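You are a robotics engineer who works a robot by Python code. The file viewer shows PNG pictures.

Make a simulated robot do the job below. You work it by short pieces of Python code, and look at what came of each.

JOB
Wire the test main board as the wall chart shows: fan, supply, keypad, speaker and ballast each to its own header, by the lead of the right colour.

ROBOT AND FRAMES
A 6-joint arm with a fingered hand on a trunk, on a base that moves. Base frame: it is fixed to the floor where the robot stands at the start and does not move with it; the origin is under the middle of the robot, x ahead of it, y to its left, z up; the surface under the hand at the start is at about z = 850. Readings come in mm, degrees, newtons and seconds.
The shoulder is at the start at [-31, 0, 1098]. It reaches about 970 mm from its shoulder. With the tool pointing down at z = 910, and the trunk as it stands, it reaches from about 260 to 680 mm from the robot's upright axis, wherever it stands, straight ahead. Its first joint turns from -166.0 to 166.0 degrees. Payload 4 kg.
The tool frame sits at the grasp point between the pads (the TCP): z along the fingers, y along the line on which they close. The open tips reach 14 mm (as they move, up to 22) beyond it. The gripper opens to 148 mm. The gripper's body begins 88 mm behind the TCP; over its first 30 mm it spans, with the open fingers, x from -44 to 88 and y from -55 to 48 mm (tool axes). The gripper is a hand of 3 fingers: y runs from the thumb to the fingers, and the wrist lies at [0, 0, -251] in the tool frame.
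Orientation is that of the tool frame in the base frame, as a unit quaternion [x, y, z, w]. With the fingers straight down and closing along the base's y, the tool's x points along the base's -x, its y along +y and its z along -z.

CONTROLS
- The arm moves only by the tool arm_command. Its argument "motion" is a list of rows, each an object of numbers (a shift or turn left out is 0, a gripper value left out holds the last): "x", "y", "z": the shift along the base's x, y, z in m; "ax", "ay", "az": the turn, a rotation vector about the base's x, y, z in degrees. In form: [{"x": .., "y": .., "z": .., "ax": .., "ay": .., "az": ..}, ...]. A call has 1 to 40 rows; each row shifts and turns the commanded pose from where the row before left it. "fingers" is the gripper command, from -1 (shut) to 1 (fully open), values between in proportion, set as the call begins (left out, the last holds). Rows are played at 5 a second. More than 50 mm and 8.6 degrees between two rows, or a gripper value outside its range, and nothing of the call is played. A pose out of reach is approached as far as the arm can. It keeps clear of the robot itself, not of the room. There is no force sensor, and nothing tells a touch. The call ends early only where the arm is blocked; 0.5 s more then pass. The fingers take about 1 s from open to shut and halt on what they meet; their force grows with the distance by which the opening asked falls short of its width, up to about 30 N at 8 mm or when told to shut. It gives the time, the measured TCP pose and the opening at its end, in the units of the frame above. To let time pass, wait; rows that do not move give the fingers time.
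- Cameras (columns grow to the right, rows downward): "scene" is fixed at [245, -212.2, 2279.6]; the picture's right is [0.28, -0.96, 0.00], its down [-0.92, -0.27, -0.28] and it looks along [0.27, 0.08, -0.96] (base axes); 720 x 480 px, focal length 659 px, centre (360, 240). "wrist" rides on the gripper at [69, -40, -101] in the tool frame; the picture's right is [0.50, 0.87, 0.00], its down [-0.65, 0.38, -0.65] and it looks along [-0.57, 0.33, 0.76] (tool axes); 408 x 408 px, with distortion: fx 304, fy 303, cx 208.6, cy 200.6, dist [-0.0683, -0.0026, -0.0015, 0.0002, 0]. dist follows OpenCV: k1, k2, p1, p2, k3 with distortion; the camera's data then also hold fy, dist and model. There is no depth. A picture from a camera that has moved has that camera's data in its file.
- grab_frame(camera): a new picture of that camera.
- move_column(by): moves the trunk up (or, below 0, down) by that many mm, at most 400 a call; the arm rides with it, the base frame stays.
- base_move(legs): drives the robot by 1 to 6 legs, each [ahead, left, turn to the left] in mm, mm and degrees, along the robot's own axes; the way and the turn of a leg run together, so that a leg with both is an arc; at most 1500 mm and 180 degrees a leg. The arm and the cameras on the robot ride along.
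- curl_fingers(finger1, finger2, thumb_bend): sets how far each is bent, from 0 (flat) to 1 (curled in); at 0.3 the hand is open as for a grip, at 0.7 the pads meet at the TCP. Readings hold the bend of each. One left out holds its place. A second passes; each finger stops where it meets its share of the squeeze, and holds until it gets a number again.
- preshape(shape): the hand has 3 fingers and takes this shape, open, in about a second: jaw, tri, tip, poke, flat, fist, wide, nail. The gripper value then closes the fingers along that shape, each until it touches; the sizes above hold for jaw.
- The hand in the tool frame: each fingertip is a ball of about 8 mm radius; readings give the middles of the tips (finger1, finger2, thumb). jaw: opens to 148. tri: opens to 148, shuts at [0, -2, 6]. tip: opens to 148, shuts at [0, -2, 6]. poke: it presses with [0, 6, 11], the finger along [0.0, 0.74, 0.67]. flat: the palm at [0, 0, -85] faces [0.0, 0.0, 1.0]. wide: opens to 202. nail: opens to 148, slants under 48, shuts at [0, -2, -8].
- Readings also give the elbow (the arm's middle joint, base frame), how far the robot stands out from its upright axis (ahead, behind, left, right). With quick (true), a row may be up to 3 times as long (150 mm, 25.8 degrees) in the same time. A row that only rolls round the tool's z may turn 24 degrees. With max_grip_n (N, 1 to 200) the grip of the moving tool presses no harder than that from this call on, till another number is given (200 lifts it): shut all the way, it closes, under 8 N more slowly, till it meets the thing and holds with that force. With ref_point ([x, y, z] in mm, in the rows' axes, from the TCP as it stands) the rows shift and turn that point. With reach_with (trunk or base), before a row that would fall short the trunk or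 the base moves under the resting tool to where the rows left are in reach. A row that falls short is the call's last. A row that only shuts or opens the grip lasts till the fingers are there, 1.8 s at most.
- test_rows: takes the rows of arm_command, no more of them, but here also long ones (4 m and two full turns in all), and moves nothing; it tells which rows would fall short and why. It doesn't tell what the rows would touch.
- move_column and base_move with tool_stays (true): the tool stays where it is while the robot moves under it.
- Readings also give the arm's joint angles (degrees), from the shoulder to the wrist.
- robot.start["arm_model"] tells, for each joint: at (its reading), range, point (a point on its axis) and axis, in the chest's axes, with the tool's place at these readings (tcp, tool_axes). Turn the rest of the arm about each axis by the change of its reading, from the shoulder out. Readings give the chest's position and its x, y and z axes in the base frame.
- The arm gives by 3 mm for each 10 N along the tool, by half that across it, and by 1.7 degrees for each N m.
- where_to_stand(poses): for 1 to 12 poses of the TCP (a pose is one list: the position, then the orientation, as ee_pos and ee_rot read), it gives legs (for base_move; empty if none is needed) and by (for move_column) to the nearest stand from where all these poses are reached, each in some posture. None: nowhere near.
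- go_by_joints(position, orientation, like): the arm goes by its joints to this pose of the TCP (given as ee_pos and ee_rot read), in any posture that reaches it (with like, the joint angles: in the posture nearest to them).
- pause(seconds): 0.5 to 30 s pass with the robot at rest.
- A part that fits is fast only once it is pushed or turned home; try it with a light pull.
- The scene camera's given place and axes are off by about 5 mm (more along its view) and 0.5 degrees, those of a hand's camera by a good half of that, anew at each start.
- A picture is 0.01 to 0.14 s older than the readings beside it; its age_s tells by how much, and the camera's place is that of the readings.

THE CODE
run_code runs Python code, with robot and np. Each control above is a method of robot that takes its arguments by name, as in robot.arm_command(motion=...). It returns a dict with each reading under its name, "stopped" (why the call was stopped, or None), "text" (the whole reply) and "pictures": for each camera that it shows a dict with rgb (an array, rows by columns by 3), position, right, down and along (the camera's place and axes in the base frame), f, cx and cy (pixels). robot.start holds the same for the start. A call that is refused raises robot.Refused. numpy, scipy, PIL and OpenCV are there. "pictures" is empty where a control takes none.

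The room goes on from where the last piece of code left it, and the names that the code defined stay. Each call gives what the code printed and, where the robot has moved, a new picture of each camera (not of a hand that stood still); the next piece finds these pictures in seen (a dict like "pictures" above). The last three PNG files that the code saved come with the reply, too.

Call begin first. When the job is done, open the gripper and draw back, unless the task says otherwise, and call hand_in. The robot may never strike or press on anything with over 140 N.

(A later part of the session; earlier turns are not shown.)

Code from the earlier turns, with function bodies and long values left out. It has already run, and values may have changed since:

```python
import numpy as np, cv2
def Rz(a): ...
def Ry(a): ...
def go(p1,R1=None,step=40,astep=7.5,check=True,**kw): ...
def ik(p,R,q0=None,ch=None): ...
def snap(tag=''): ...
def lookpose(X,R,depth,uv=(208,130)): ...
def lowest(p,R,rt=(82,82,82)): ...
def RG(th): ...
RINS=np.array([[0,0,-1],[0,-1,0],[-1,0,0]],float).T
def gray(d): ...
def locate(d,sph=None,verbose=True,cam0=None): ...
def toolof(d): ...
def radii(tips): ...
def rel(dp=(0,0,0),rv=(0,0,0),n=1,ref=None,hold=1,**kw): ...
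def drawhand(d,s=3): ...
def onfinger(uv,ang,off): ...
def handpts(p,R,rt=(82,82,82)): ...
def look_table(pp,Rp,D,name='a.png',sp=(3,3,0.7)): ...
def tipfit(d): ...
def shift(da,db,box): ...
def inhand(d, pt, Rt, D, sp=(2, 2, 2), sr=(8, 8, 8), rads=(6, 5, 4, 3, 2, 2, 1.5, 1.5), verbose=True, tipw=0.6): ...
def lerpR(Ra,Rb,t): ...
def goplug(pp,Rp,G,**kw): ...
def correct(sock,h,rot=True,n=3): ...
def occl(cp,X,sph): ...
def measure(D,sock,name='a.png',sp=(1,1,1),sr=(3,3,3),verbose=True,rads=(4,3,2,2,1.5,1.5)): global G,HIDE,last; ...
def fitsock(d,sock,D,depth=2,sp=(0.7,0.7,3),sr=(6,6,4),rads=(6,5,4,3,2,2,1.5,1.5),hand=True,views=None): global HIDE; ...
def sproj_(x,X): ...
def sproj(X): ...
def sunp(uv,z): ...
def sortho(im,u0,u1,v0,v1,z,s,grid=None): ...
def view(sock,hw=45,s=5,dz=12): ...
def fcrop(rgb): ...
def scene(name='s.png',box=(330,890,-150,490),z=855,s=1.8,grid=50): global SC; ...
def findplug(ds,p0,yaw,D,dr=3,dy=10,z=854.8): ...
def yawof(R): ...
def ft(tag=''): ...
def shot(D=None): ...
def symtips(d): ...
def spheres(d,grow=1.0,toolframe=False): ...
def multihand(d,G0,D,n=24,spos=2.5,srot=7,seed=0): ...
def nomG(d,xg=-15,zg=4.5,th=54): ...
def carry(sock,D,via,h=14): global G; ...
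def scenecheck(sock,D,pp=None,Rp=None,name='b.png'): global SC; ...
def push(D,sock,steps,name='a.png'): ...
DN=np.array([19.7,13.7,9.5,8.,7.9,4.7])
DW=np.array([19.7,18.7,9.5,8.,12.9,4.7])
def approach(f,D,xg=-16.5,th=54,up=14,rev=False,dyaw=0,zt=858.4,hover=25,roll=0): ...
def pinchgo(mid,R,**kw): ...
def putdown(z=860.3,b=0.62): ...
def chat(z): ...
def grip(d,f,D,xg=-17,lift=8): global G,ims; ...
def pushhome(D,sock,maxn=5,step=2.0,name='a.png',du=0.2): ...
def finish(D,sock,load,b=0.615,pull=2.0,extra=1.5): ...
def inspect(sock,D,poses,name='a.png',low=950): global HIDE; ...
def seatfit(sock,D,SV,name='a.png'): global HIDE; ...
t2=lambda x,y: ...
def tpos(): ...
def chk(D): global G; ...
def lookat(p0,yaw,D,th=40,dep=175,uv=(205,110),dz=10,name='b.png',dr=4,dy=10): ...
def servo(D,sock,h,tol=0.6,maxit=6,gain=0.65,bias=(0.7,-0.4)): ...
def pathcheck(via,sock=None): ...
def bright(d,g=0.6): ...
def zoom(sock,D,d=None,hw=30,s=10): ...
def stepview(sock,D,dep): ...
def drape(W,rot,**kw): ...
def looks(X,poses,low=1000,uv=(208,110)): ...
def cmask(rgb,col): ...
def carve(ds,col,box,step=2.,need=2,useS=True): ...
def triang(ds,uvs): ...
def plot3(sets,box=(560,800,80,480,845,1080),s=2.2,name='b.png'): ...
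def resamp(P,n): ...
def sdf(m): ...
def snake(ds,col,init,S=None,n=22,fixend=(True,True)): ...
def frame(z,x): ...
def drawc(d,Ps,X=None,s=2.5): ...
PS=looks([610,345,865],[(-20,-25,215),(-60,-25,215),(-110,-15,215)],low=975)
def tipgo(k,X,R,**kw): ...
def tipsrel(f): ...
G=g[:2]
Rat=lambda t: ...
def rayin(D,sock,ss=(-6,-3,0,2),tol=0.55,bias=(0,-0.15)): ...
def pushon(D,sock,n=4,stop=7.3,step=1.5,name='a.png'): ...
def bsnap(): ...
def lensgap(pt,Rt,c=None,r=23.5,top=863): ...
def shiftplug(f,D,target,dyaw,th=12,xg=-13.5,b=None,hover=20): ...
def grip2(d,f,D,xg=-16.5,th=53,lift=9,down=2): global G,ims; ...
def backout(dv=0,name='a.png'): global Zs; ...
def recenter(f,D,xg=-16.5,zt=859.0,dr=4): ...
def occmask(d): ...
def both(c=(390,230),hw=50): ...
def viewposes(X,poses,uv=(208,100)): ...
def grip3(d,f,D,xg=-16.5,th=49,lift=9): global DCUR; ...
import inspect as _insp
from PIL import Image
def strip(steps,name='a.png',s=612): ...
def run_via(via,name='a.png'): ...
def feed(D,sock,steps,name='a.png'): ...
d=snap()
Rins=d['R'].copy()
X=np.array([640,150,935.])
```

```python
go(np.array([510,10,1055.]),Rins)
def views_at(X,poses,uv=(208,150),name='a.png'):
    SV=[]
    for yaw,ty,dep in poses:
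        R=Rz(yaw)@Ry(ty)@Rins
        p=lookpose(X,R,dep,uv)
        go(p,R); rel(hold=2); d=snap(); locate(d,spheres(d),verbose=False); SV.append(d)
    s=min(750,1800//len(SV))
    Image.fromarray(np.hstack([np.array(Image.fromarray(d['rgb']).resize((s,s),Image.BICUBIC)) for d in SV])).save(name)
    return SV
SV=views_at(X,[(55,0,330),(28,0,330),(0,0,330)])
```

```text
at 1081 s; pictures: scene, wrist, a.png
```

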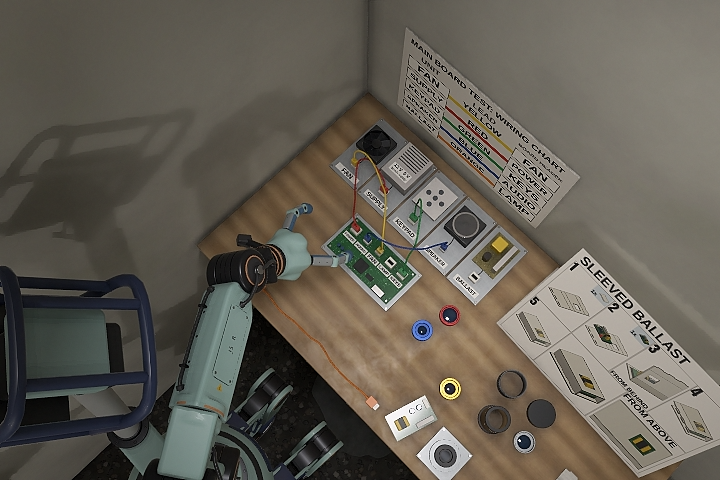

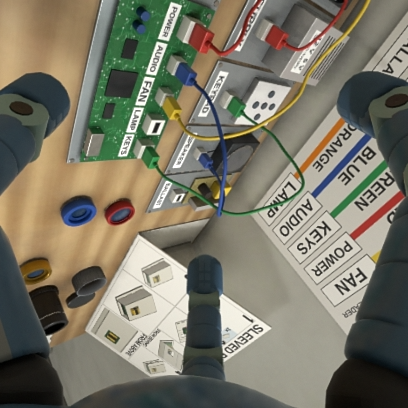

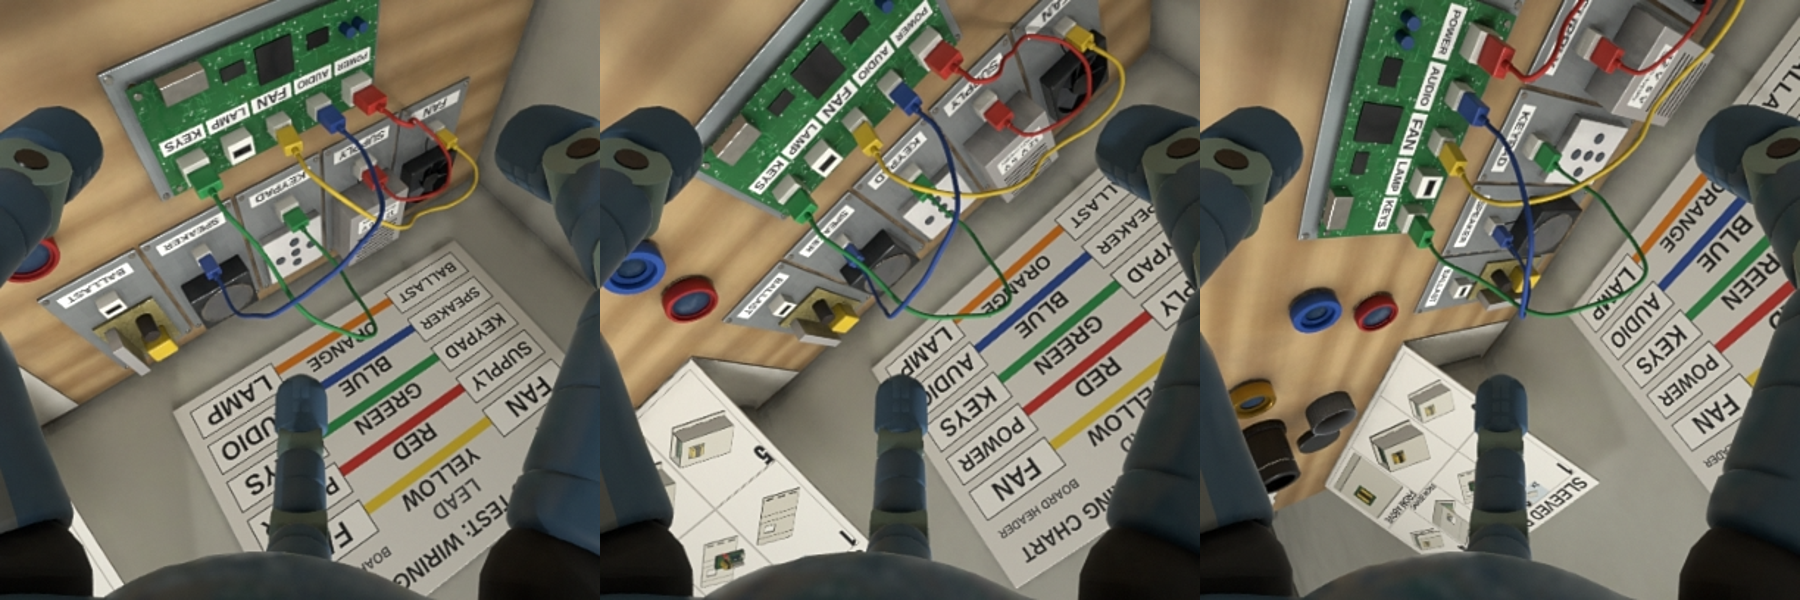

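```python
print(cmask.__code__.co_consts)
Sc=robot.grab_frame(camera='scene')
Sc=Sc['pictures']['scene'] if 'pictures' in Sc else Sc
inits={'b':[[610.7,209.6,905],[610,203,950],[615,170,985],[630,130,1000],[670,95,985],[715,80,940],[720.8,79.3,895]],
       'g':[[610.8,101.4,905],[625,104,945],[660,118,990],[700,150,1005],[725,175,970],[721,173.5,895]],
       'y':[[610.7,173.6,905],[620,180,935],[642,201,957],[691,233,959],[736,310,942],[735,360,930],[721.1,362.1,895]]}
CB={}
for c_,ini in inits.items():
    try:
        CB[c_]=snake(SV,c_,np.array(ini,float),Sc); print(c_,np.round(CB[c_]).astype(int).tolist())
    except Exception as e:
        print(c_,'err',repr(e))
Image.fromarray(np.hstack([drawc(d,list(CB.values()),s=1.5) for d in SV])).save('a.png')
```

```text
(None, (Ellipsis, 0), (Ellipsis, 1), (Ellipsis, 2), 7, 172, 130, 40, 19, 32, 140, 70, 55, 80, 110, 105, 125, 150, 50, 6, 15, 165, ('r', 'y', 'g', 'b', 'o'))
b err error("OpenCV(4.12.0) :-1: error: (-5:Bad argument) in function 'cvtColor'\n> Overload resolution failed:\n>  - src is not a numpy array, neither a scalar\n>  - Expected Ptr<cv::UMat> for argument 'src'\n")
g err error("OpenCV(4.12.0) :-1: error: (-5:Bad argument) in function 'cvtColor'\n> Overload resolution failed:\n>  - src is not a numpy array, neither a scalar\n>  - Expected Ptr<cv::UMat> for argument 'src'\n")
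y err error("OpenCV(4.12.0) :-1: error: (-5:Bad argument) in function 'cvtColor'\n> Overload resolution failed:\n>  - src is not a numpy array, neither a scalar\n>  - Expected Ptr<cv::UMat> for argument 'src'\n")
at 1081 s; pictures: a.png
```

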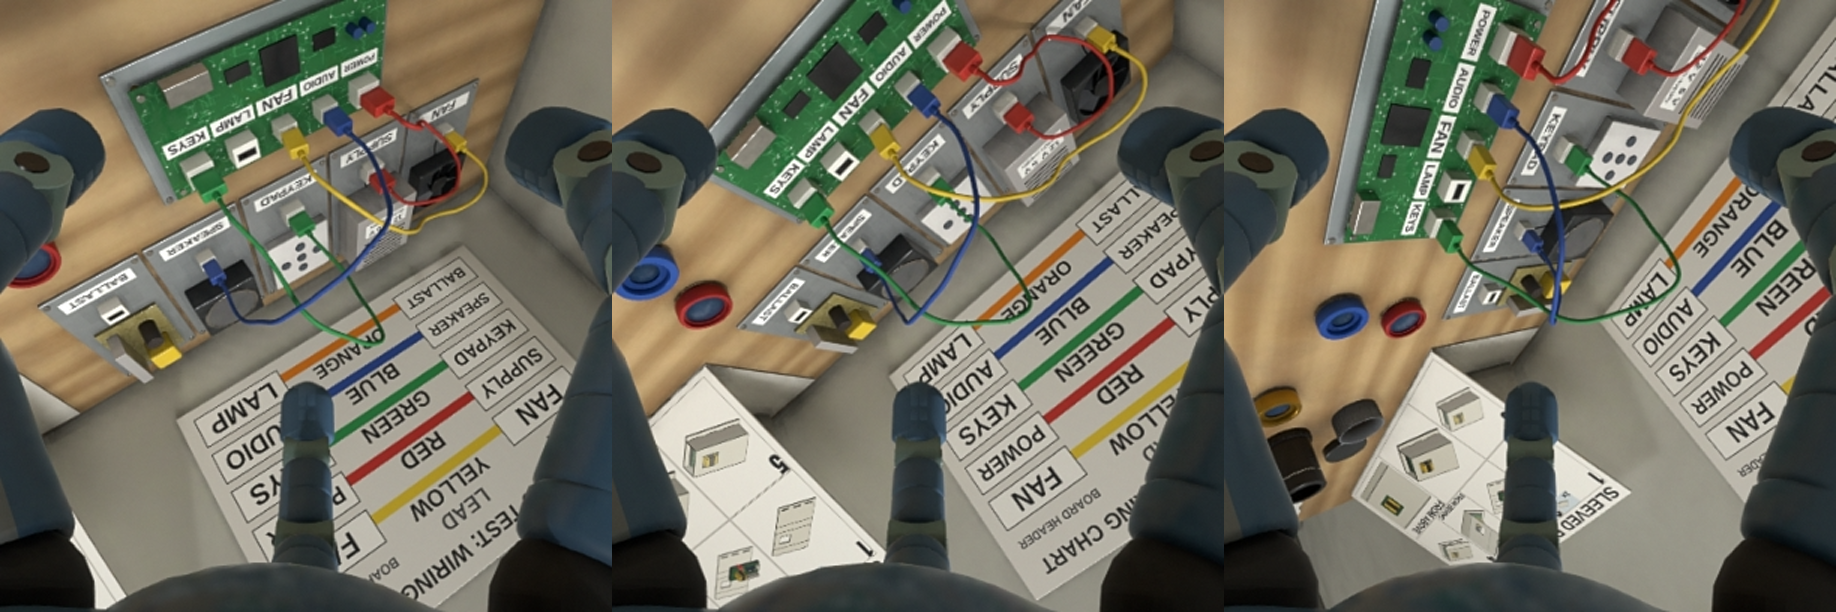

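```python
for c_,ini in inits.items():
    try:
        CB[c_]=snake(SV,c_,np.array(ini,float),Sc['rgb']); print(c_,np.round(CB[c_]).astype(int).tolist())
    except Exception as e:
        print(c_,'err',repr(e))
Image.fromarray(np.hstack([drawc(d,list(CB.values()),s=1.5) for d in SV])).save('a.png')
```

```text
b len 314.0
b [[611, 210, 905], [611, 211, 920], [611, 208, 935], [610, 203, 949], [608, 197, 963], [606, 190, 976], [605, 180, 986], [606, 166, 993], [609, 151, 997], [614, 137, 999], [624, 126, 996], [634, 116, 993], [644, 107, 989], [654, 100, 984], [667, 96, 978], [679, 92, 971], [689, 86, 961], [698, 81, 951], [707, 79, 938], [714, 79, 925], [718, 80, 910], [721, 80, 895]]
g len 318.0
g [[611, 101, 905], [613, 102, 920], [618, 105, 935], [625, 108, 949], [632, 109, 963], [639, 110, 978], [647, 112, 991], [656, 117, 1001], [667, 124, 1007], [679, 133, 1012], [691, 143, 1017], [703, 153, 1020], [715, 162, 1017], [722, 170, 1007], [726, 173, 993], [729, 175, 978], [729, 176, 963], [727, 178, 949], [725, 178, 935], [723, 176, 921], [721, 175, 908], [721, 173, 895]]
y len 309.0
y [[610, 173, 905], [611, 168, 919], [614, 171, 933], [621, 177, 945], [630, 185, 953], [641, 194, 958], [653, 201, 959], [664, 211, 960], [675, 220, 961], [685, 231, 960], [693, 243, 957], [698, 256, 953], [702, 270, 950], [706, 284, 950], [710, 299, 952], [712, 313, 953], [713, 328, 951], [712, 341, 945], [711, 352, 935], [713, 358, 922], [717, 361, 909], [721, 362, 895]]
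at 1081 s; pictures: a.png
```

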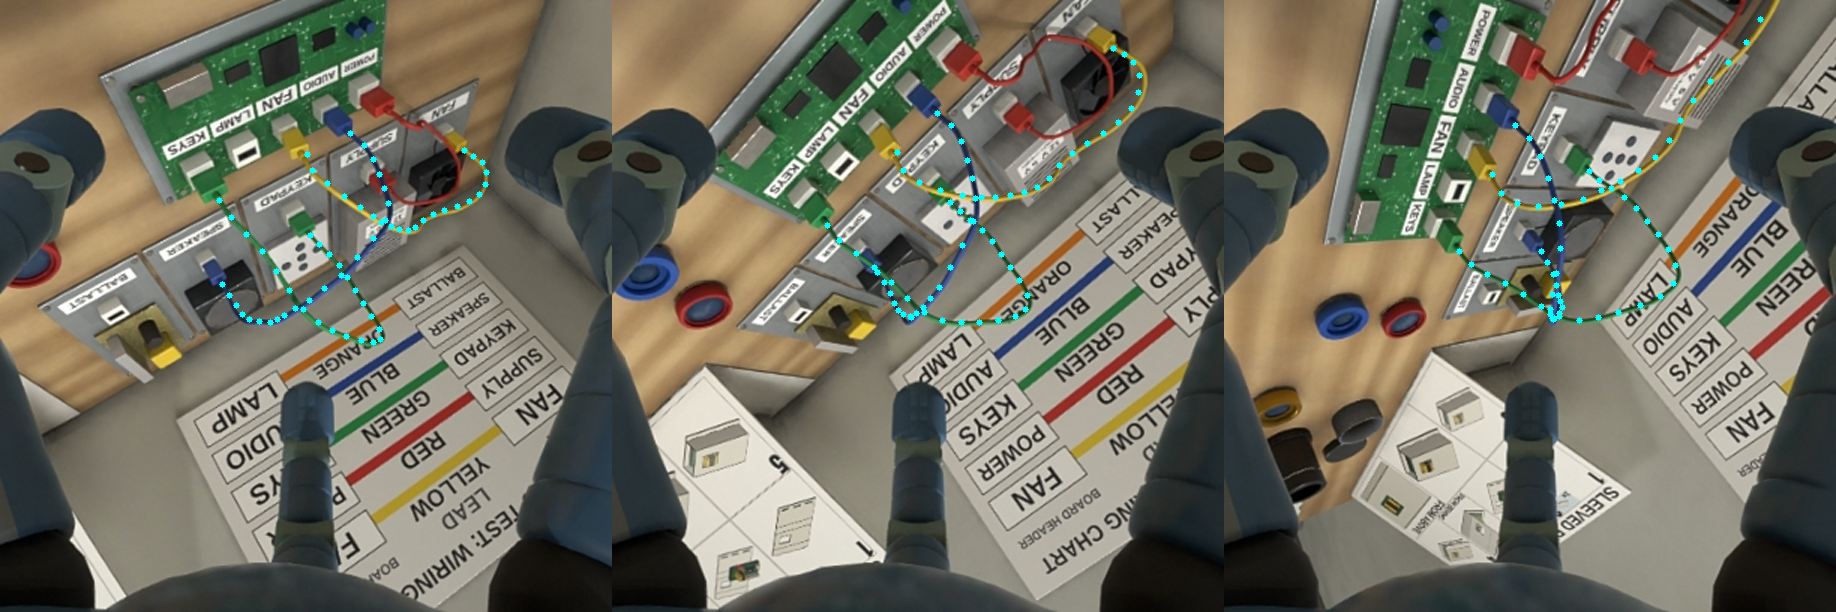

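```python
r=robot.arm_command(motion=[{}]*3,fingers=0.0,max_grip_n=200)
d=snap()
go(np.array([440,260,1030.]),d['R'])
go(np.array([400,280,990.]),Rz(90)@RG(30))
d,f=lookat([372,316],90,DW,th=38)
```

```text
look [369.3 267.3 913.3] [893. 298. 458.] (array([ -5.3, -11.5,   0. , 130.5,  46.8,  55. ,  65.2]), np.float64(6.150997863758317e-13))
found [370.3 316.4 854.5] [90.2 -0.9  1. ] score 84
grasp [370.3 300.4 869.1] [847. 327. 459.] (array([ -2.1,   0.3,   0. , 136.4,  70.8,  58.3,  36.7]), np.float64(1.0240783038686919e-12))
at 1088 s; pictures: scene, wrist, b.png
```

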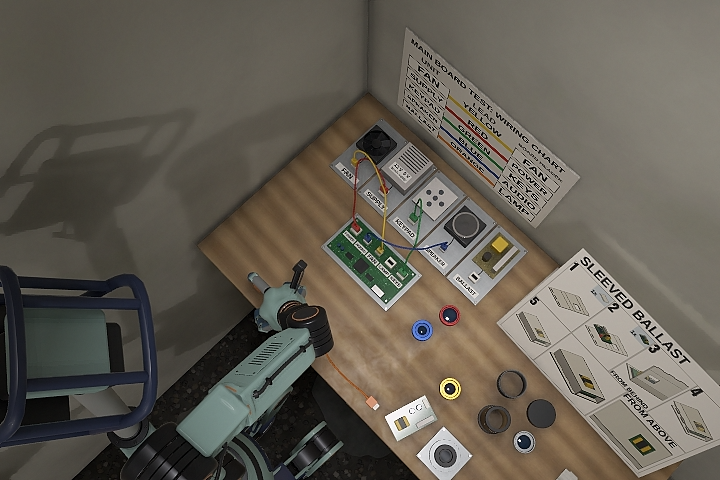

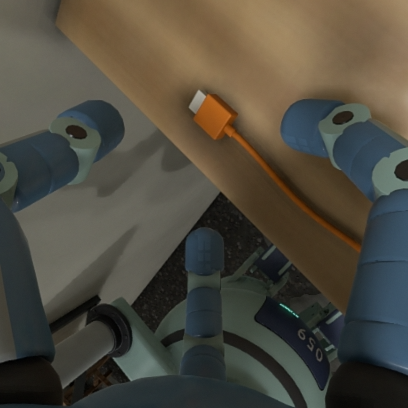

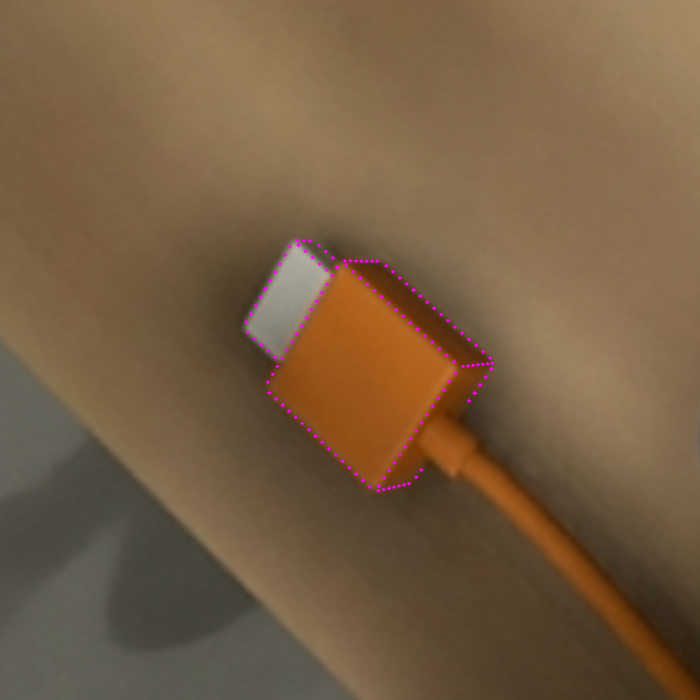

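```python
d,f=approach(f,DW,xg=-17.5,th=49,zt=860)
```

```text
fit: n 62 score 53.3 med 0.14 sd [0.36, 0.31, 0.55, 0.73, 0.93, 0.78]
plug [370.8 316.5 854.7] 90.0 tips [[-17.7, -19.6, 18.6], [-17.2, 22.2, 18.5]] z 873.1 move [ 1.3  0.1 -9.1]
fit: n 74 score 60.6 med 0.16 sd [0.33, 0.29, 0.48, 0.64, 0.81, 0.73]
plug [369.8 315.4 854.2] 89.8 tips [[-18.5, -21.0, 9.6], [-18.2, 20.8, 9.6]] z 863.6 move [-0.1  0.9 -3.6]
fit: n 84 score 72.8 med 0.17 sd [0.31, 0.27, 0.44, 0.62, 0.7, 0.63]
plug [369.8 316.4 854.2] 90.0 tips [[-18.6, -20.8, 6.1], [-18.3, 21.0, 5.8]] z 859.9 move [0.  1.1 0.1]
at 1094 s; pictures: scene, wrist, a.png
```

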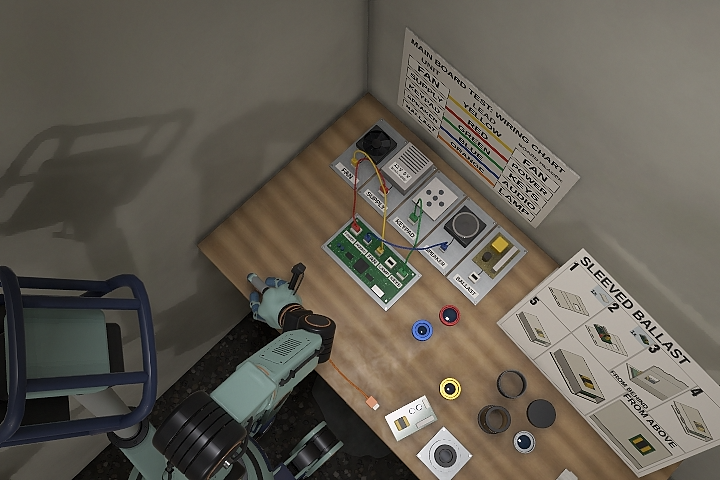

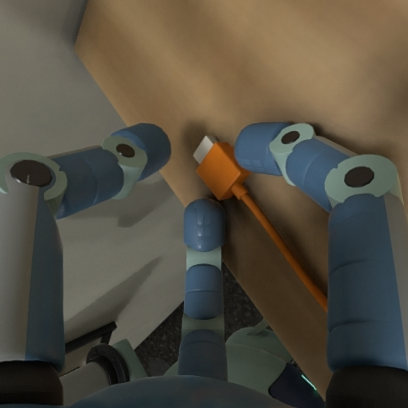

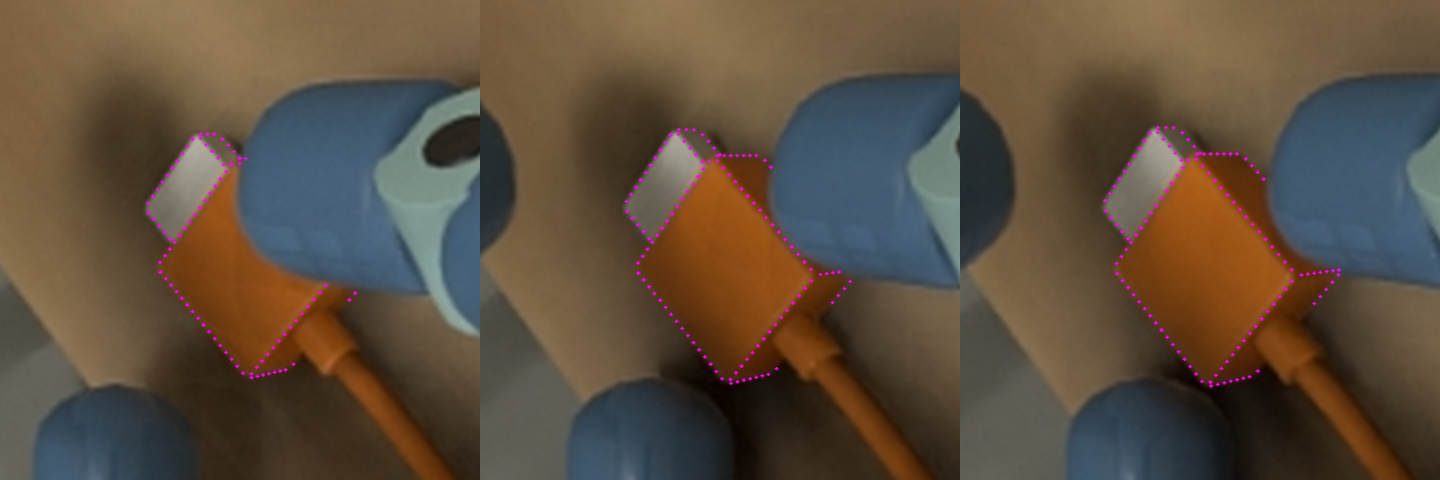

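```python
g=grip3(d,f,DW,xg=-17.5,th=49)
```

```text
near tips [[17.9, 9.6, 6.0], [-18.0, 9.6, 5.6]] sep 35.9 [0.63, 0.63, 0.62] z 872.9
    plug [369.3 316.5 854.1] [89.8 -1.2  1. ] [[-16.6, -18.0, 8.1], [-17.1, 17.9, 7.7]] 56
down tips [[18.6, 10.3, 5.2], [-18.0, 9.8, 4.7]] sep 36.6 [0.64, 0.63, 0.62] z 869.1
    plug [369.2 316.8 853.9] [89.8 -1.   1. ] [[-17.3, -19.0, 5.4], [-17.6, 17.6, 5.3]] 63
medium tips [[15.7, 7.4, 8.3], [-14.6, 7.1, 8.6]] sep 30.3 [0.64, 0.64, 0.62] z 869.4
up tips [[16.0, 7.7, 7.7], [-16.1, 9.0, 9.2]] sep 32.2 [0.64, 0.63, 0.62] z 877.3
full tips [[14.7, 3.4, 8.5], [-14.9, 5.3, 9.4]] sep 29.7 [0.65, 0.65, 0.62] z 877.3
fit: n 51 score 40.4 med 0.18 sd [0.5, 0.22, 0.87, 1.14, 1.57, 1.0]
in hand: tips [[-16.5, -15.0, 4.7], [-17.0, 14.7, 3.9], [-0.8, -1.5, 28.0]] theta 48.1 x_t [-0.005, -0.999, -0.04]
at 1099 s; pictures: scene, wrist, a.png
```

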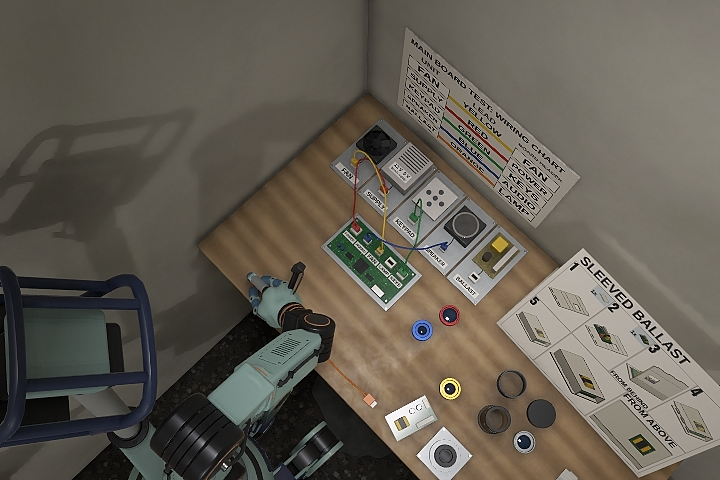

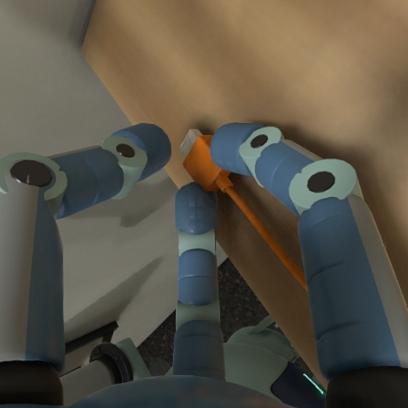

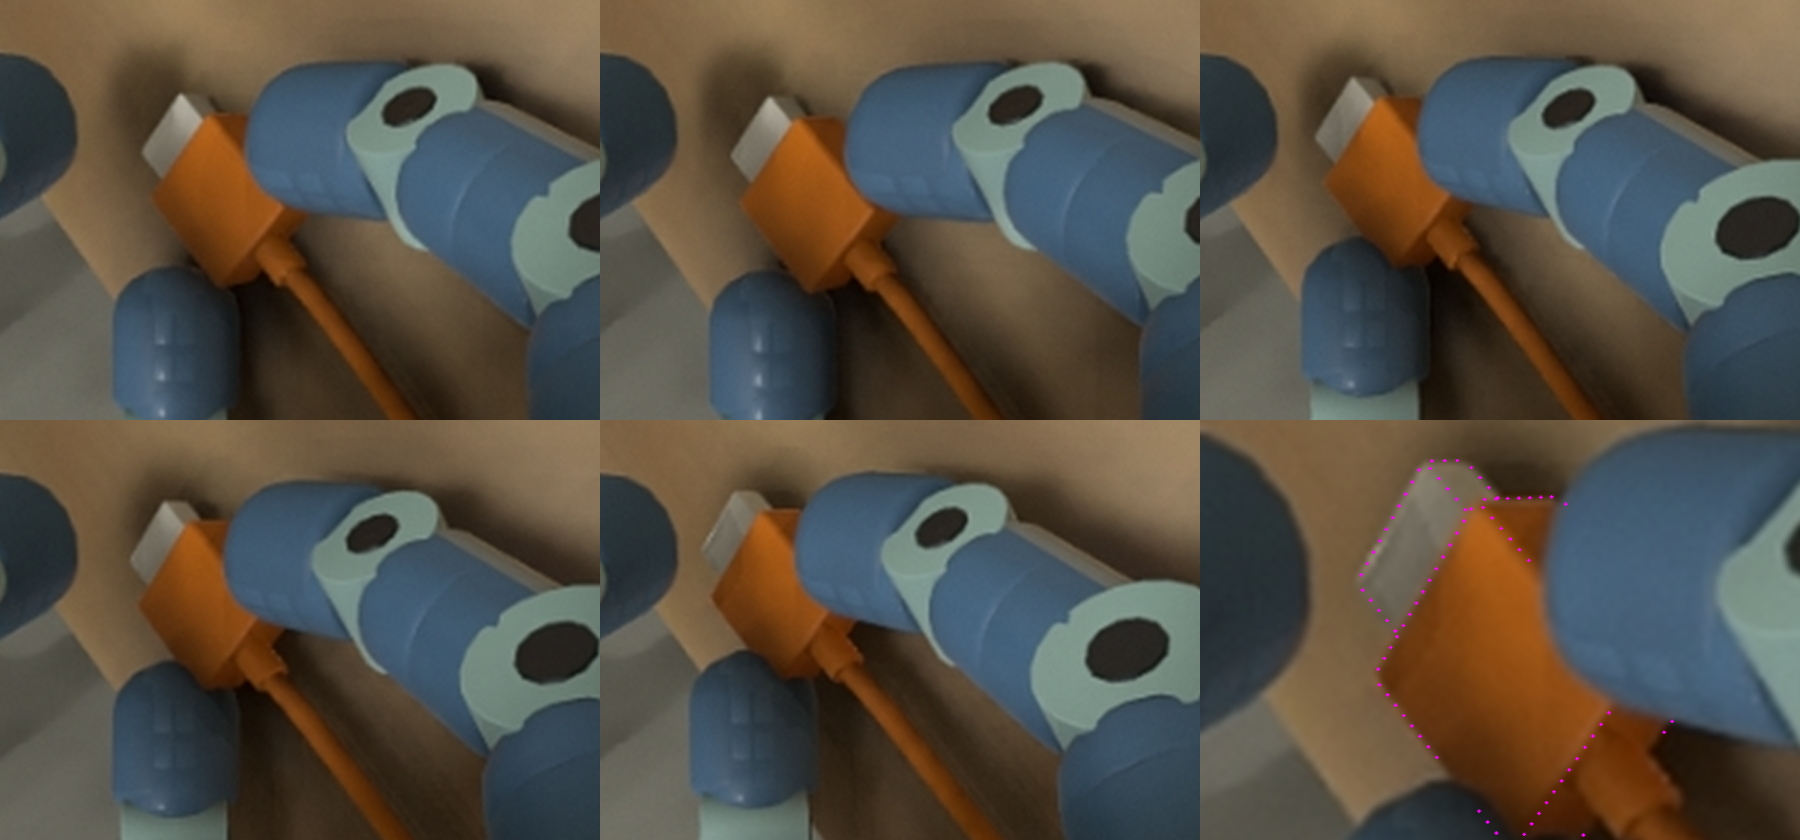

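```python
d=snap()
pp0=d['p']+d['R']@G[0]; R0c=d['R']@G[1]
print(pp0)
via=[(0.0,[400,318,885]),(0.2,[440,305,915]),(0.5,[475,270,945]),(0.8,[505,215,950]),(1,[530,160,935]),(1,[555,138,908])]
for t,pos in via:
    Rp=lerpR(R0c,RINS,t); pos=np.array(pos,float)
    Rt=Rp@G[1].T; pt=pos-Rt@G[0]
    q,e=ik(pt,Rt)
    print(t,pos,np.round(q),round(float(e),2),np.round(lowest(pt,Rt,(30,30,30))),'wrist',np.round(pt-251*Rt[:,2]))
d=run_via(via)
```

```text
[370.  322.8 864.1]
0.0 [400. 318. 885.] [ -4.  -2.   0. 129.  62.  57.  50.] 0.0 [875. 330. 489.] wrist [ 400.  108. 1063.]
0.2 [440. 305. 915.] [-10.  -4.   0. 116.  40.  55.  57.] 0.0 [907. 323. 510.] wrist [ 435.  145. 1139.]
0.5 [475. 270. 945.] [-19.  -8.   0. 110.  10.  51.  58.] 0.0 [945. 326. 527.] wrist [ 424.  192. 1204.]
0.8 [505. 215. 950.] [-23. -13.   0. 118. -20.  38.  55.] 0.0 [947. 307. 533.] wrist [ 378.  201. 1194.]
1 [530. 160. 935.] [-17. -16.   0. 129. -50.  20.  61.] 0.0 [923. 253. 541.] wrist [ 349.  166. 1142.]
1 [555. 138. 908.] [-11. -11.   0. 129. -53.  13.  61.] 0.0 [896. 231. 566.] wrist [ 374.  144. 1115.]
[400, 318, 885] tips [[14.7, 3.4, 8.5], [-14.9, 5.3, 9.4]] sep 29.7 [0.65, 0.65, 0.62] z 897.4
[440, 305, 915] tips [[14.7, 3.4, 8.5], [-14.9, 5.3, 9.4]] sep 29.7 [0.65, 0.65, 0.62] z 931.5
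[475, 270, 945] tips [[14.7, 3.4, 8.5], [-14.9, 5.3, 9.4]] sep 29.7 [0.65, 0.65, 0.62] z 969.6
[505, 215, 950] tips [[14.7, 3.4, 8.5], [-14.9, 5.3, 9.4]] sep 29.7 [0.65, 0.65, 0.62] z 972.0
[530, 160, 935] tips [[14.7, 3.4, 8.5], [-14.9, 5.3, 9.4]] sep 29.7 [0.65, 0.65, 0.62] z 956.9
[555, 138, 908] tips [[14.7, 3.4, 8.5], [-14.9, 5.3, 9.4]] sep 29.7 [0.65, 0.65, 0.62] z 927.3
at 1109 s; pictures: scene, wrist, a.png
```

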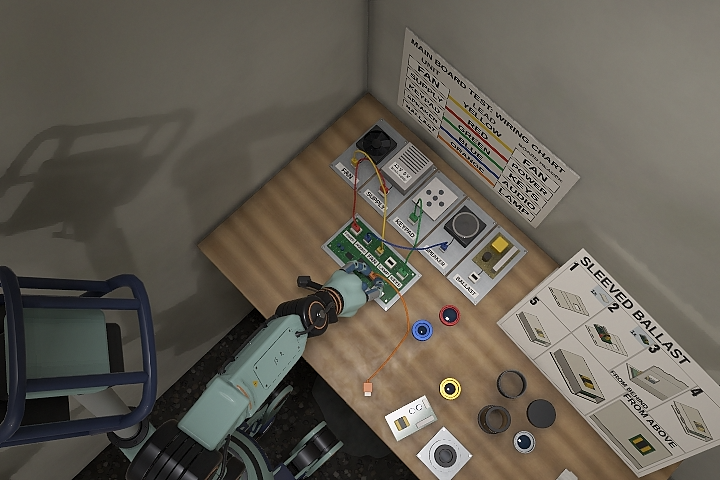

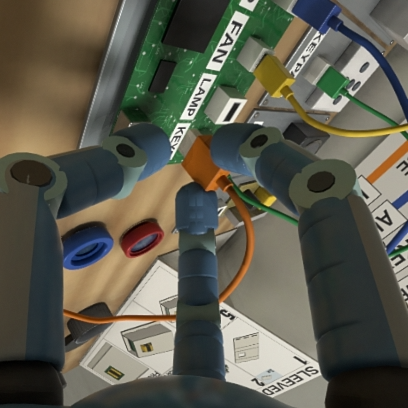

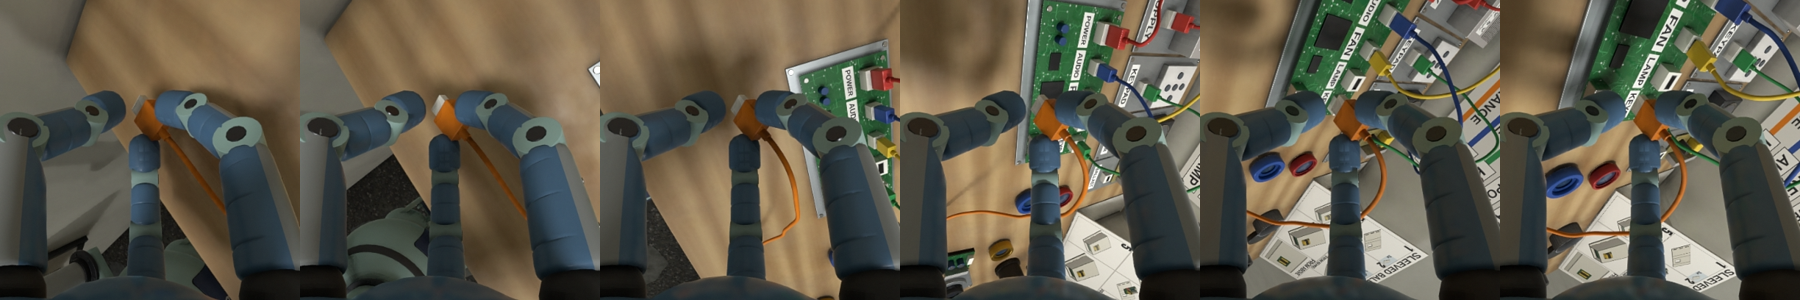

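```python
for z in (900,877):
    Rt=RINS@G[1].T; pt=np.array([610.8,137.5,z])-Rt@G[0]; print(np.round(ik(pt,Rt)[0]),np.round(lowest(pt,Rt,(10,10,10))))
d=run_via([(1,[580,137.5,903]),(1,[597,137.5,900]),(1,[608,137.5,899])],name='c.png')
m=measure(DW,'LAMP',sp=(2,2,2),sr=(5,5,5))
```

```text
[ -9.  -2.   0. 120. -47.  12.  54.] [901. 231. 614.]
[ -9.  -0.   0. 121. -63.  10.  70.] [878. 231. 614.]
[580, 137.5, 903] tips [[14.7, 3.4, 8.5], [-14.9, 5.3, 9.4]] sep 29.7 [0.65, 0.65, 0.62] z 923.7
[597, 137.5, 900] tips [[14.7, 3.4, 8.5], [-14.9, 5.3, 9.4]] sep 29.7 [0.65, 0.65, 0.62] z 919.7
[608, 137.5, 899] tips [[14.7, 3.4, 8.5], [-14.9, 5.3, 9.4]] sep 29.7 [0.65, 0.65, 0.62] z 921.7
locate: n 106 in 100 med 0.1 corr [-0.54, -0.07, -0.11, -0.01, -0.06, -0.0] sd [0.07, 0.09, 0.11]
fit: n 57 score 42.5 med 0.23 sd [0.48, 0.22, 0.87, 1.26, 1.37, 0.94]
in hand: tips [[-16.4, -15.2, 4.2], [-17.1, 14.4, 3.5], [-0.7, -1.7, 27.5]] theta 48.1 x_t [0.004, -0.999, -0.045]
nose-socket [-5.34, 0.87, 16.22] turn [-0.7, -0.2, -0.7] score 42 nloc 100 tool [592.5, 138.7, 921.9] G [-0.2, -4.0, 24.0]
at 1111 s; pictures: scene, wrist, c.png, a.png
```

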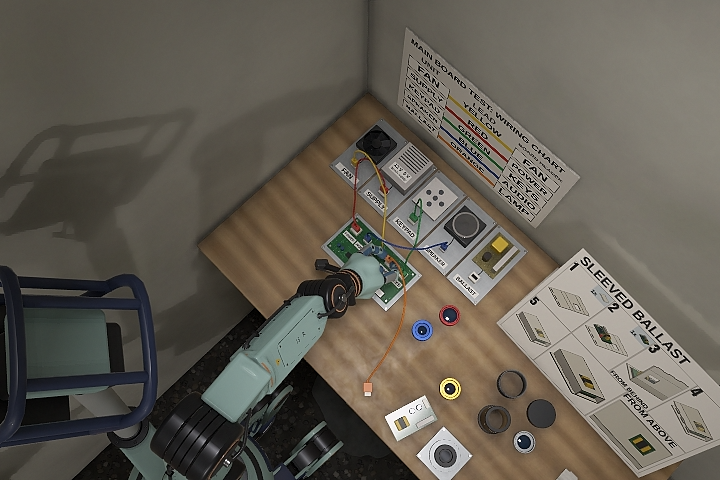

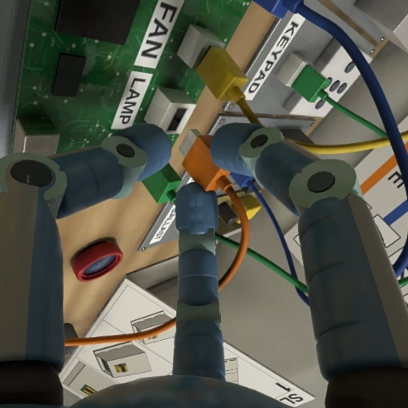

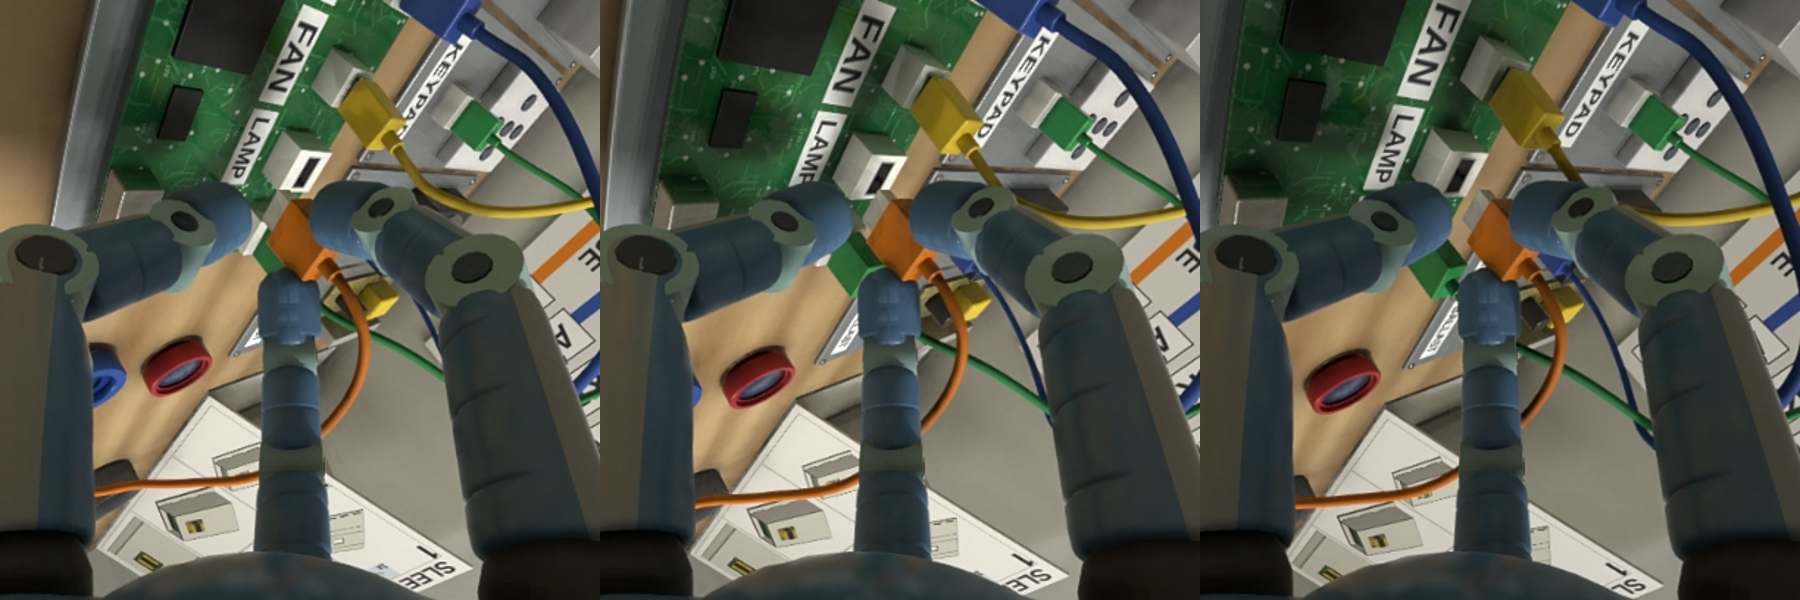

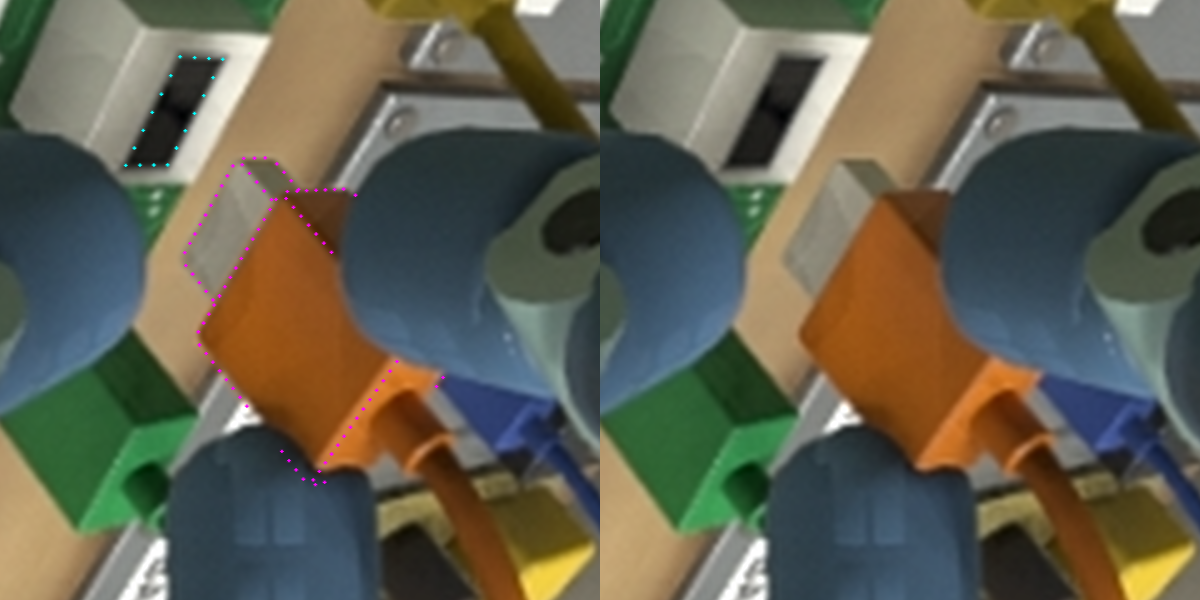

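```python
d=snap(); locate(d,spheres(d))
r=fitsock(d,'FAN',DN,depth=7,hand=False)
im=d['rgb'][10:130,160:280]
im2=np.clip((im/255.)**0.7*255*1.15,0,255).astype(np.uint8)
Image.fromarray(im2).resize((960,960),Image.BICUBIC).save('a.png')
```

```text
locate: n 106 in 100 med 0.1 corr [-0.54, -0.07, -0.11, -0.01, -0.06, -0.0] sd [0.07, 0.09, 0.11]
fit: n 58 score 42.9 med 0.25 sd [0.39, 0.17, 0.47, 0.77, 1.43, 1.78]
FAN nose-socket [0.23, 0.04, -6.95] lean [7.5, 2.2, -1.1] tips [[-41.7, 14.2, 11.3], [-46.0, 43.5, 9.7], [-27.0, 30.3, 33.6]]
at 1111 s; pictures: a.png
```

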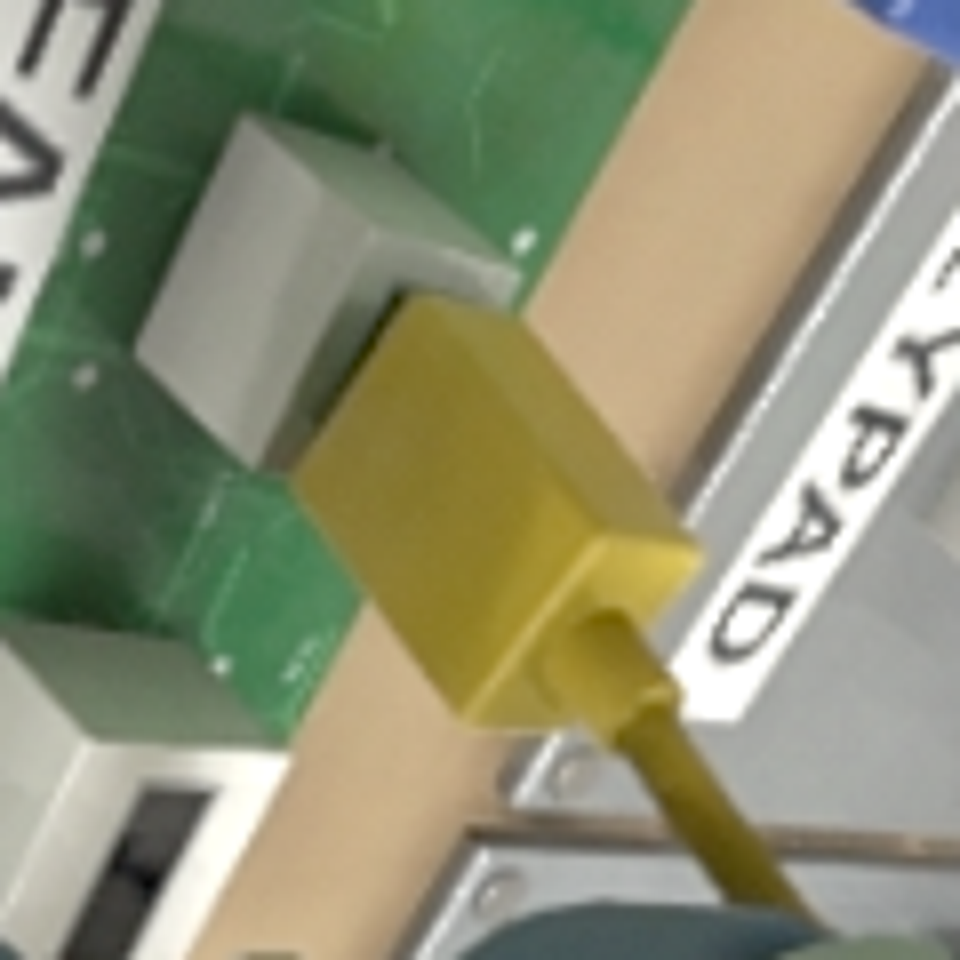

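```python
m=measure(DW,'LAMP',name='t.png',verbose=False)
correct('LAMP',7,n=3);m=measure(DW,'LAMP',name='c.png')
Zs=rayin(DW,'LAMP',(-5,0.5),tol=0.6,bias=(0.2,-0.1));z_start=last['p'][2];print(z_start)
Image.fromarray(np.hstack([np.array(z) for z in Zs][-3:])).save('a.png')
```

```text
nose-socket [-5.53, 0.99, 16.29] turn [-0.8, -0.9, -1.0] score 43 nloc 100 tool [592.5, 138.7, 921.9] G [-0.1, -4.0, 23.9]
locate: n 85 in 80 med 0.12 corr [-0.5, -0.31, -0.92, -0.09, 0.0, -0.03] sd [0.08, 0.09, 0.11]
fit: n 51 score 41.2 med 0.18 sd [0.36, 0.18, 0.65, 1.36, 1.34, 0.9]
in hand: tips [[-16.1, -15.1, 4.2], [-17.1, 14.5, 3.8], [-0.1, -1.7, 27.3]] theta 46.9 x_t [0.011, -0.998, -0.054]
nose-socket [0.87, -1.21, 5.82] turn [-0.5, 0.0, -0.1] score 41 nloc 80 tool [598.4, 136.9, 911.1] G [-0.0, -4.1, 23.8]
nose-socket [-1.83, 1.33, 3.09] turn [-0.6, -0.2, -0.2] score 45 nloc 71 tool [595.7, 139.4, 908.3] G [0.0, -4.1, 23.7]
nose-socket [-3.18, 1.26, 3.08] turn [-0.7, -0.1, -0.2] score 47 nloc 67 tool [594.4, 139.3, 908.3] G [0.0, -4.1, 23.7]
nose-socket [-3.82, 2.01, 3.14] turn [-0.7, 0.2, -0.2] score 46 nloc 68 tool [593.7, 140.1, 908.3] G [0.0, -4.0, 23.7]
 s -5 ray [ 0.7 -0.5 -0.5]
nose-socket [-0.28, 0.36, 0.56] turn [-0.9, 0.3, -0.4] score 33 nloc 67 tool [597.0, 138.2, 905.6] G [0.2, -3.8, 23.7]
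nose-socket [0.25, -0.05, -0.15] turn [-1.1, 0.5, -0.5] score 33 nloc 64 tool [597.6, 137.7, 904.9] G [0.2, -3.9, 23.7]
 s 0.5 ray [ 0.7 -0.5 -0.5]
904.9388424164199
at 1117 s; pictures: scene, wrist, t.png, c.png, a.png
```

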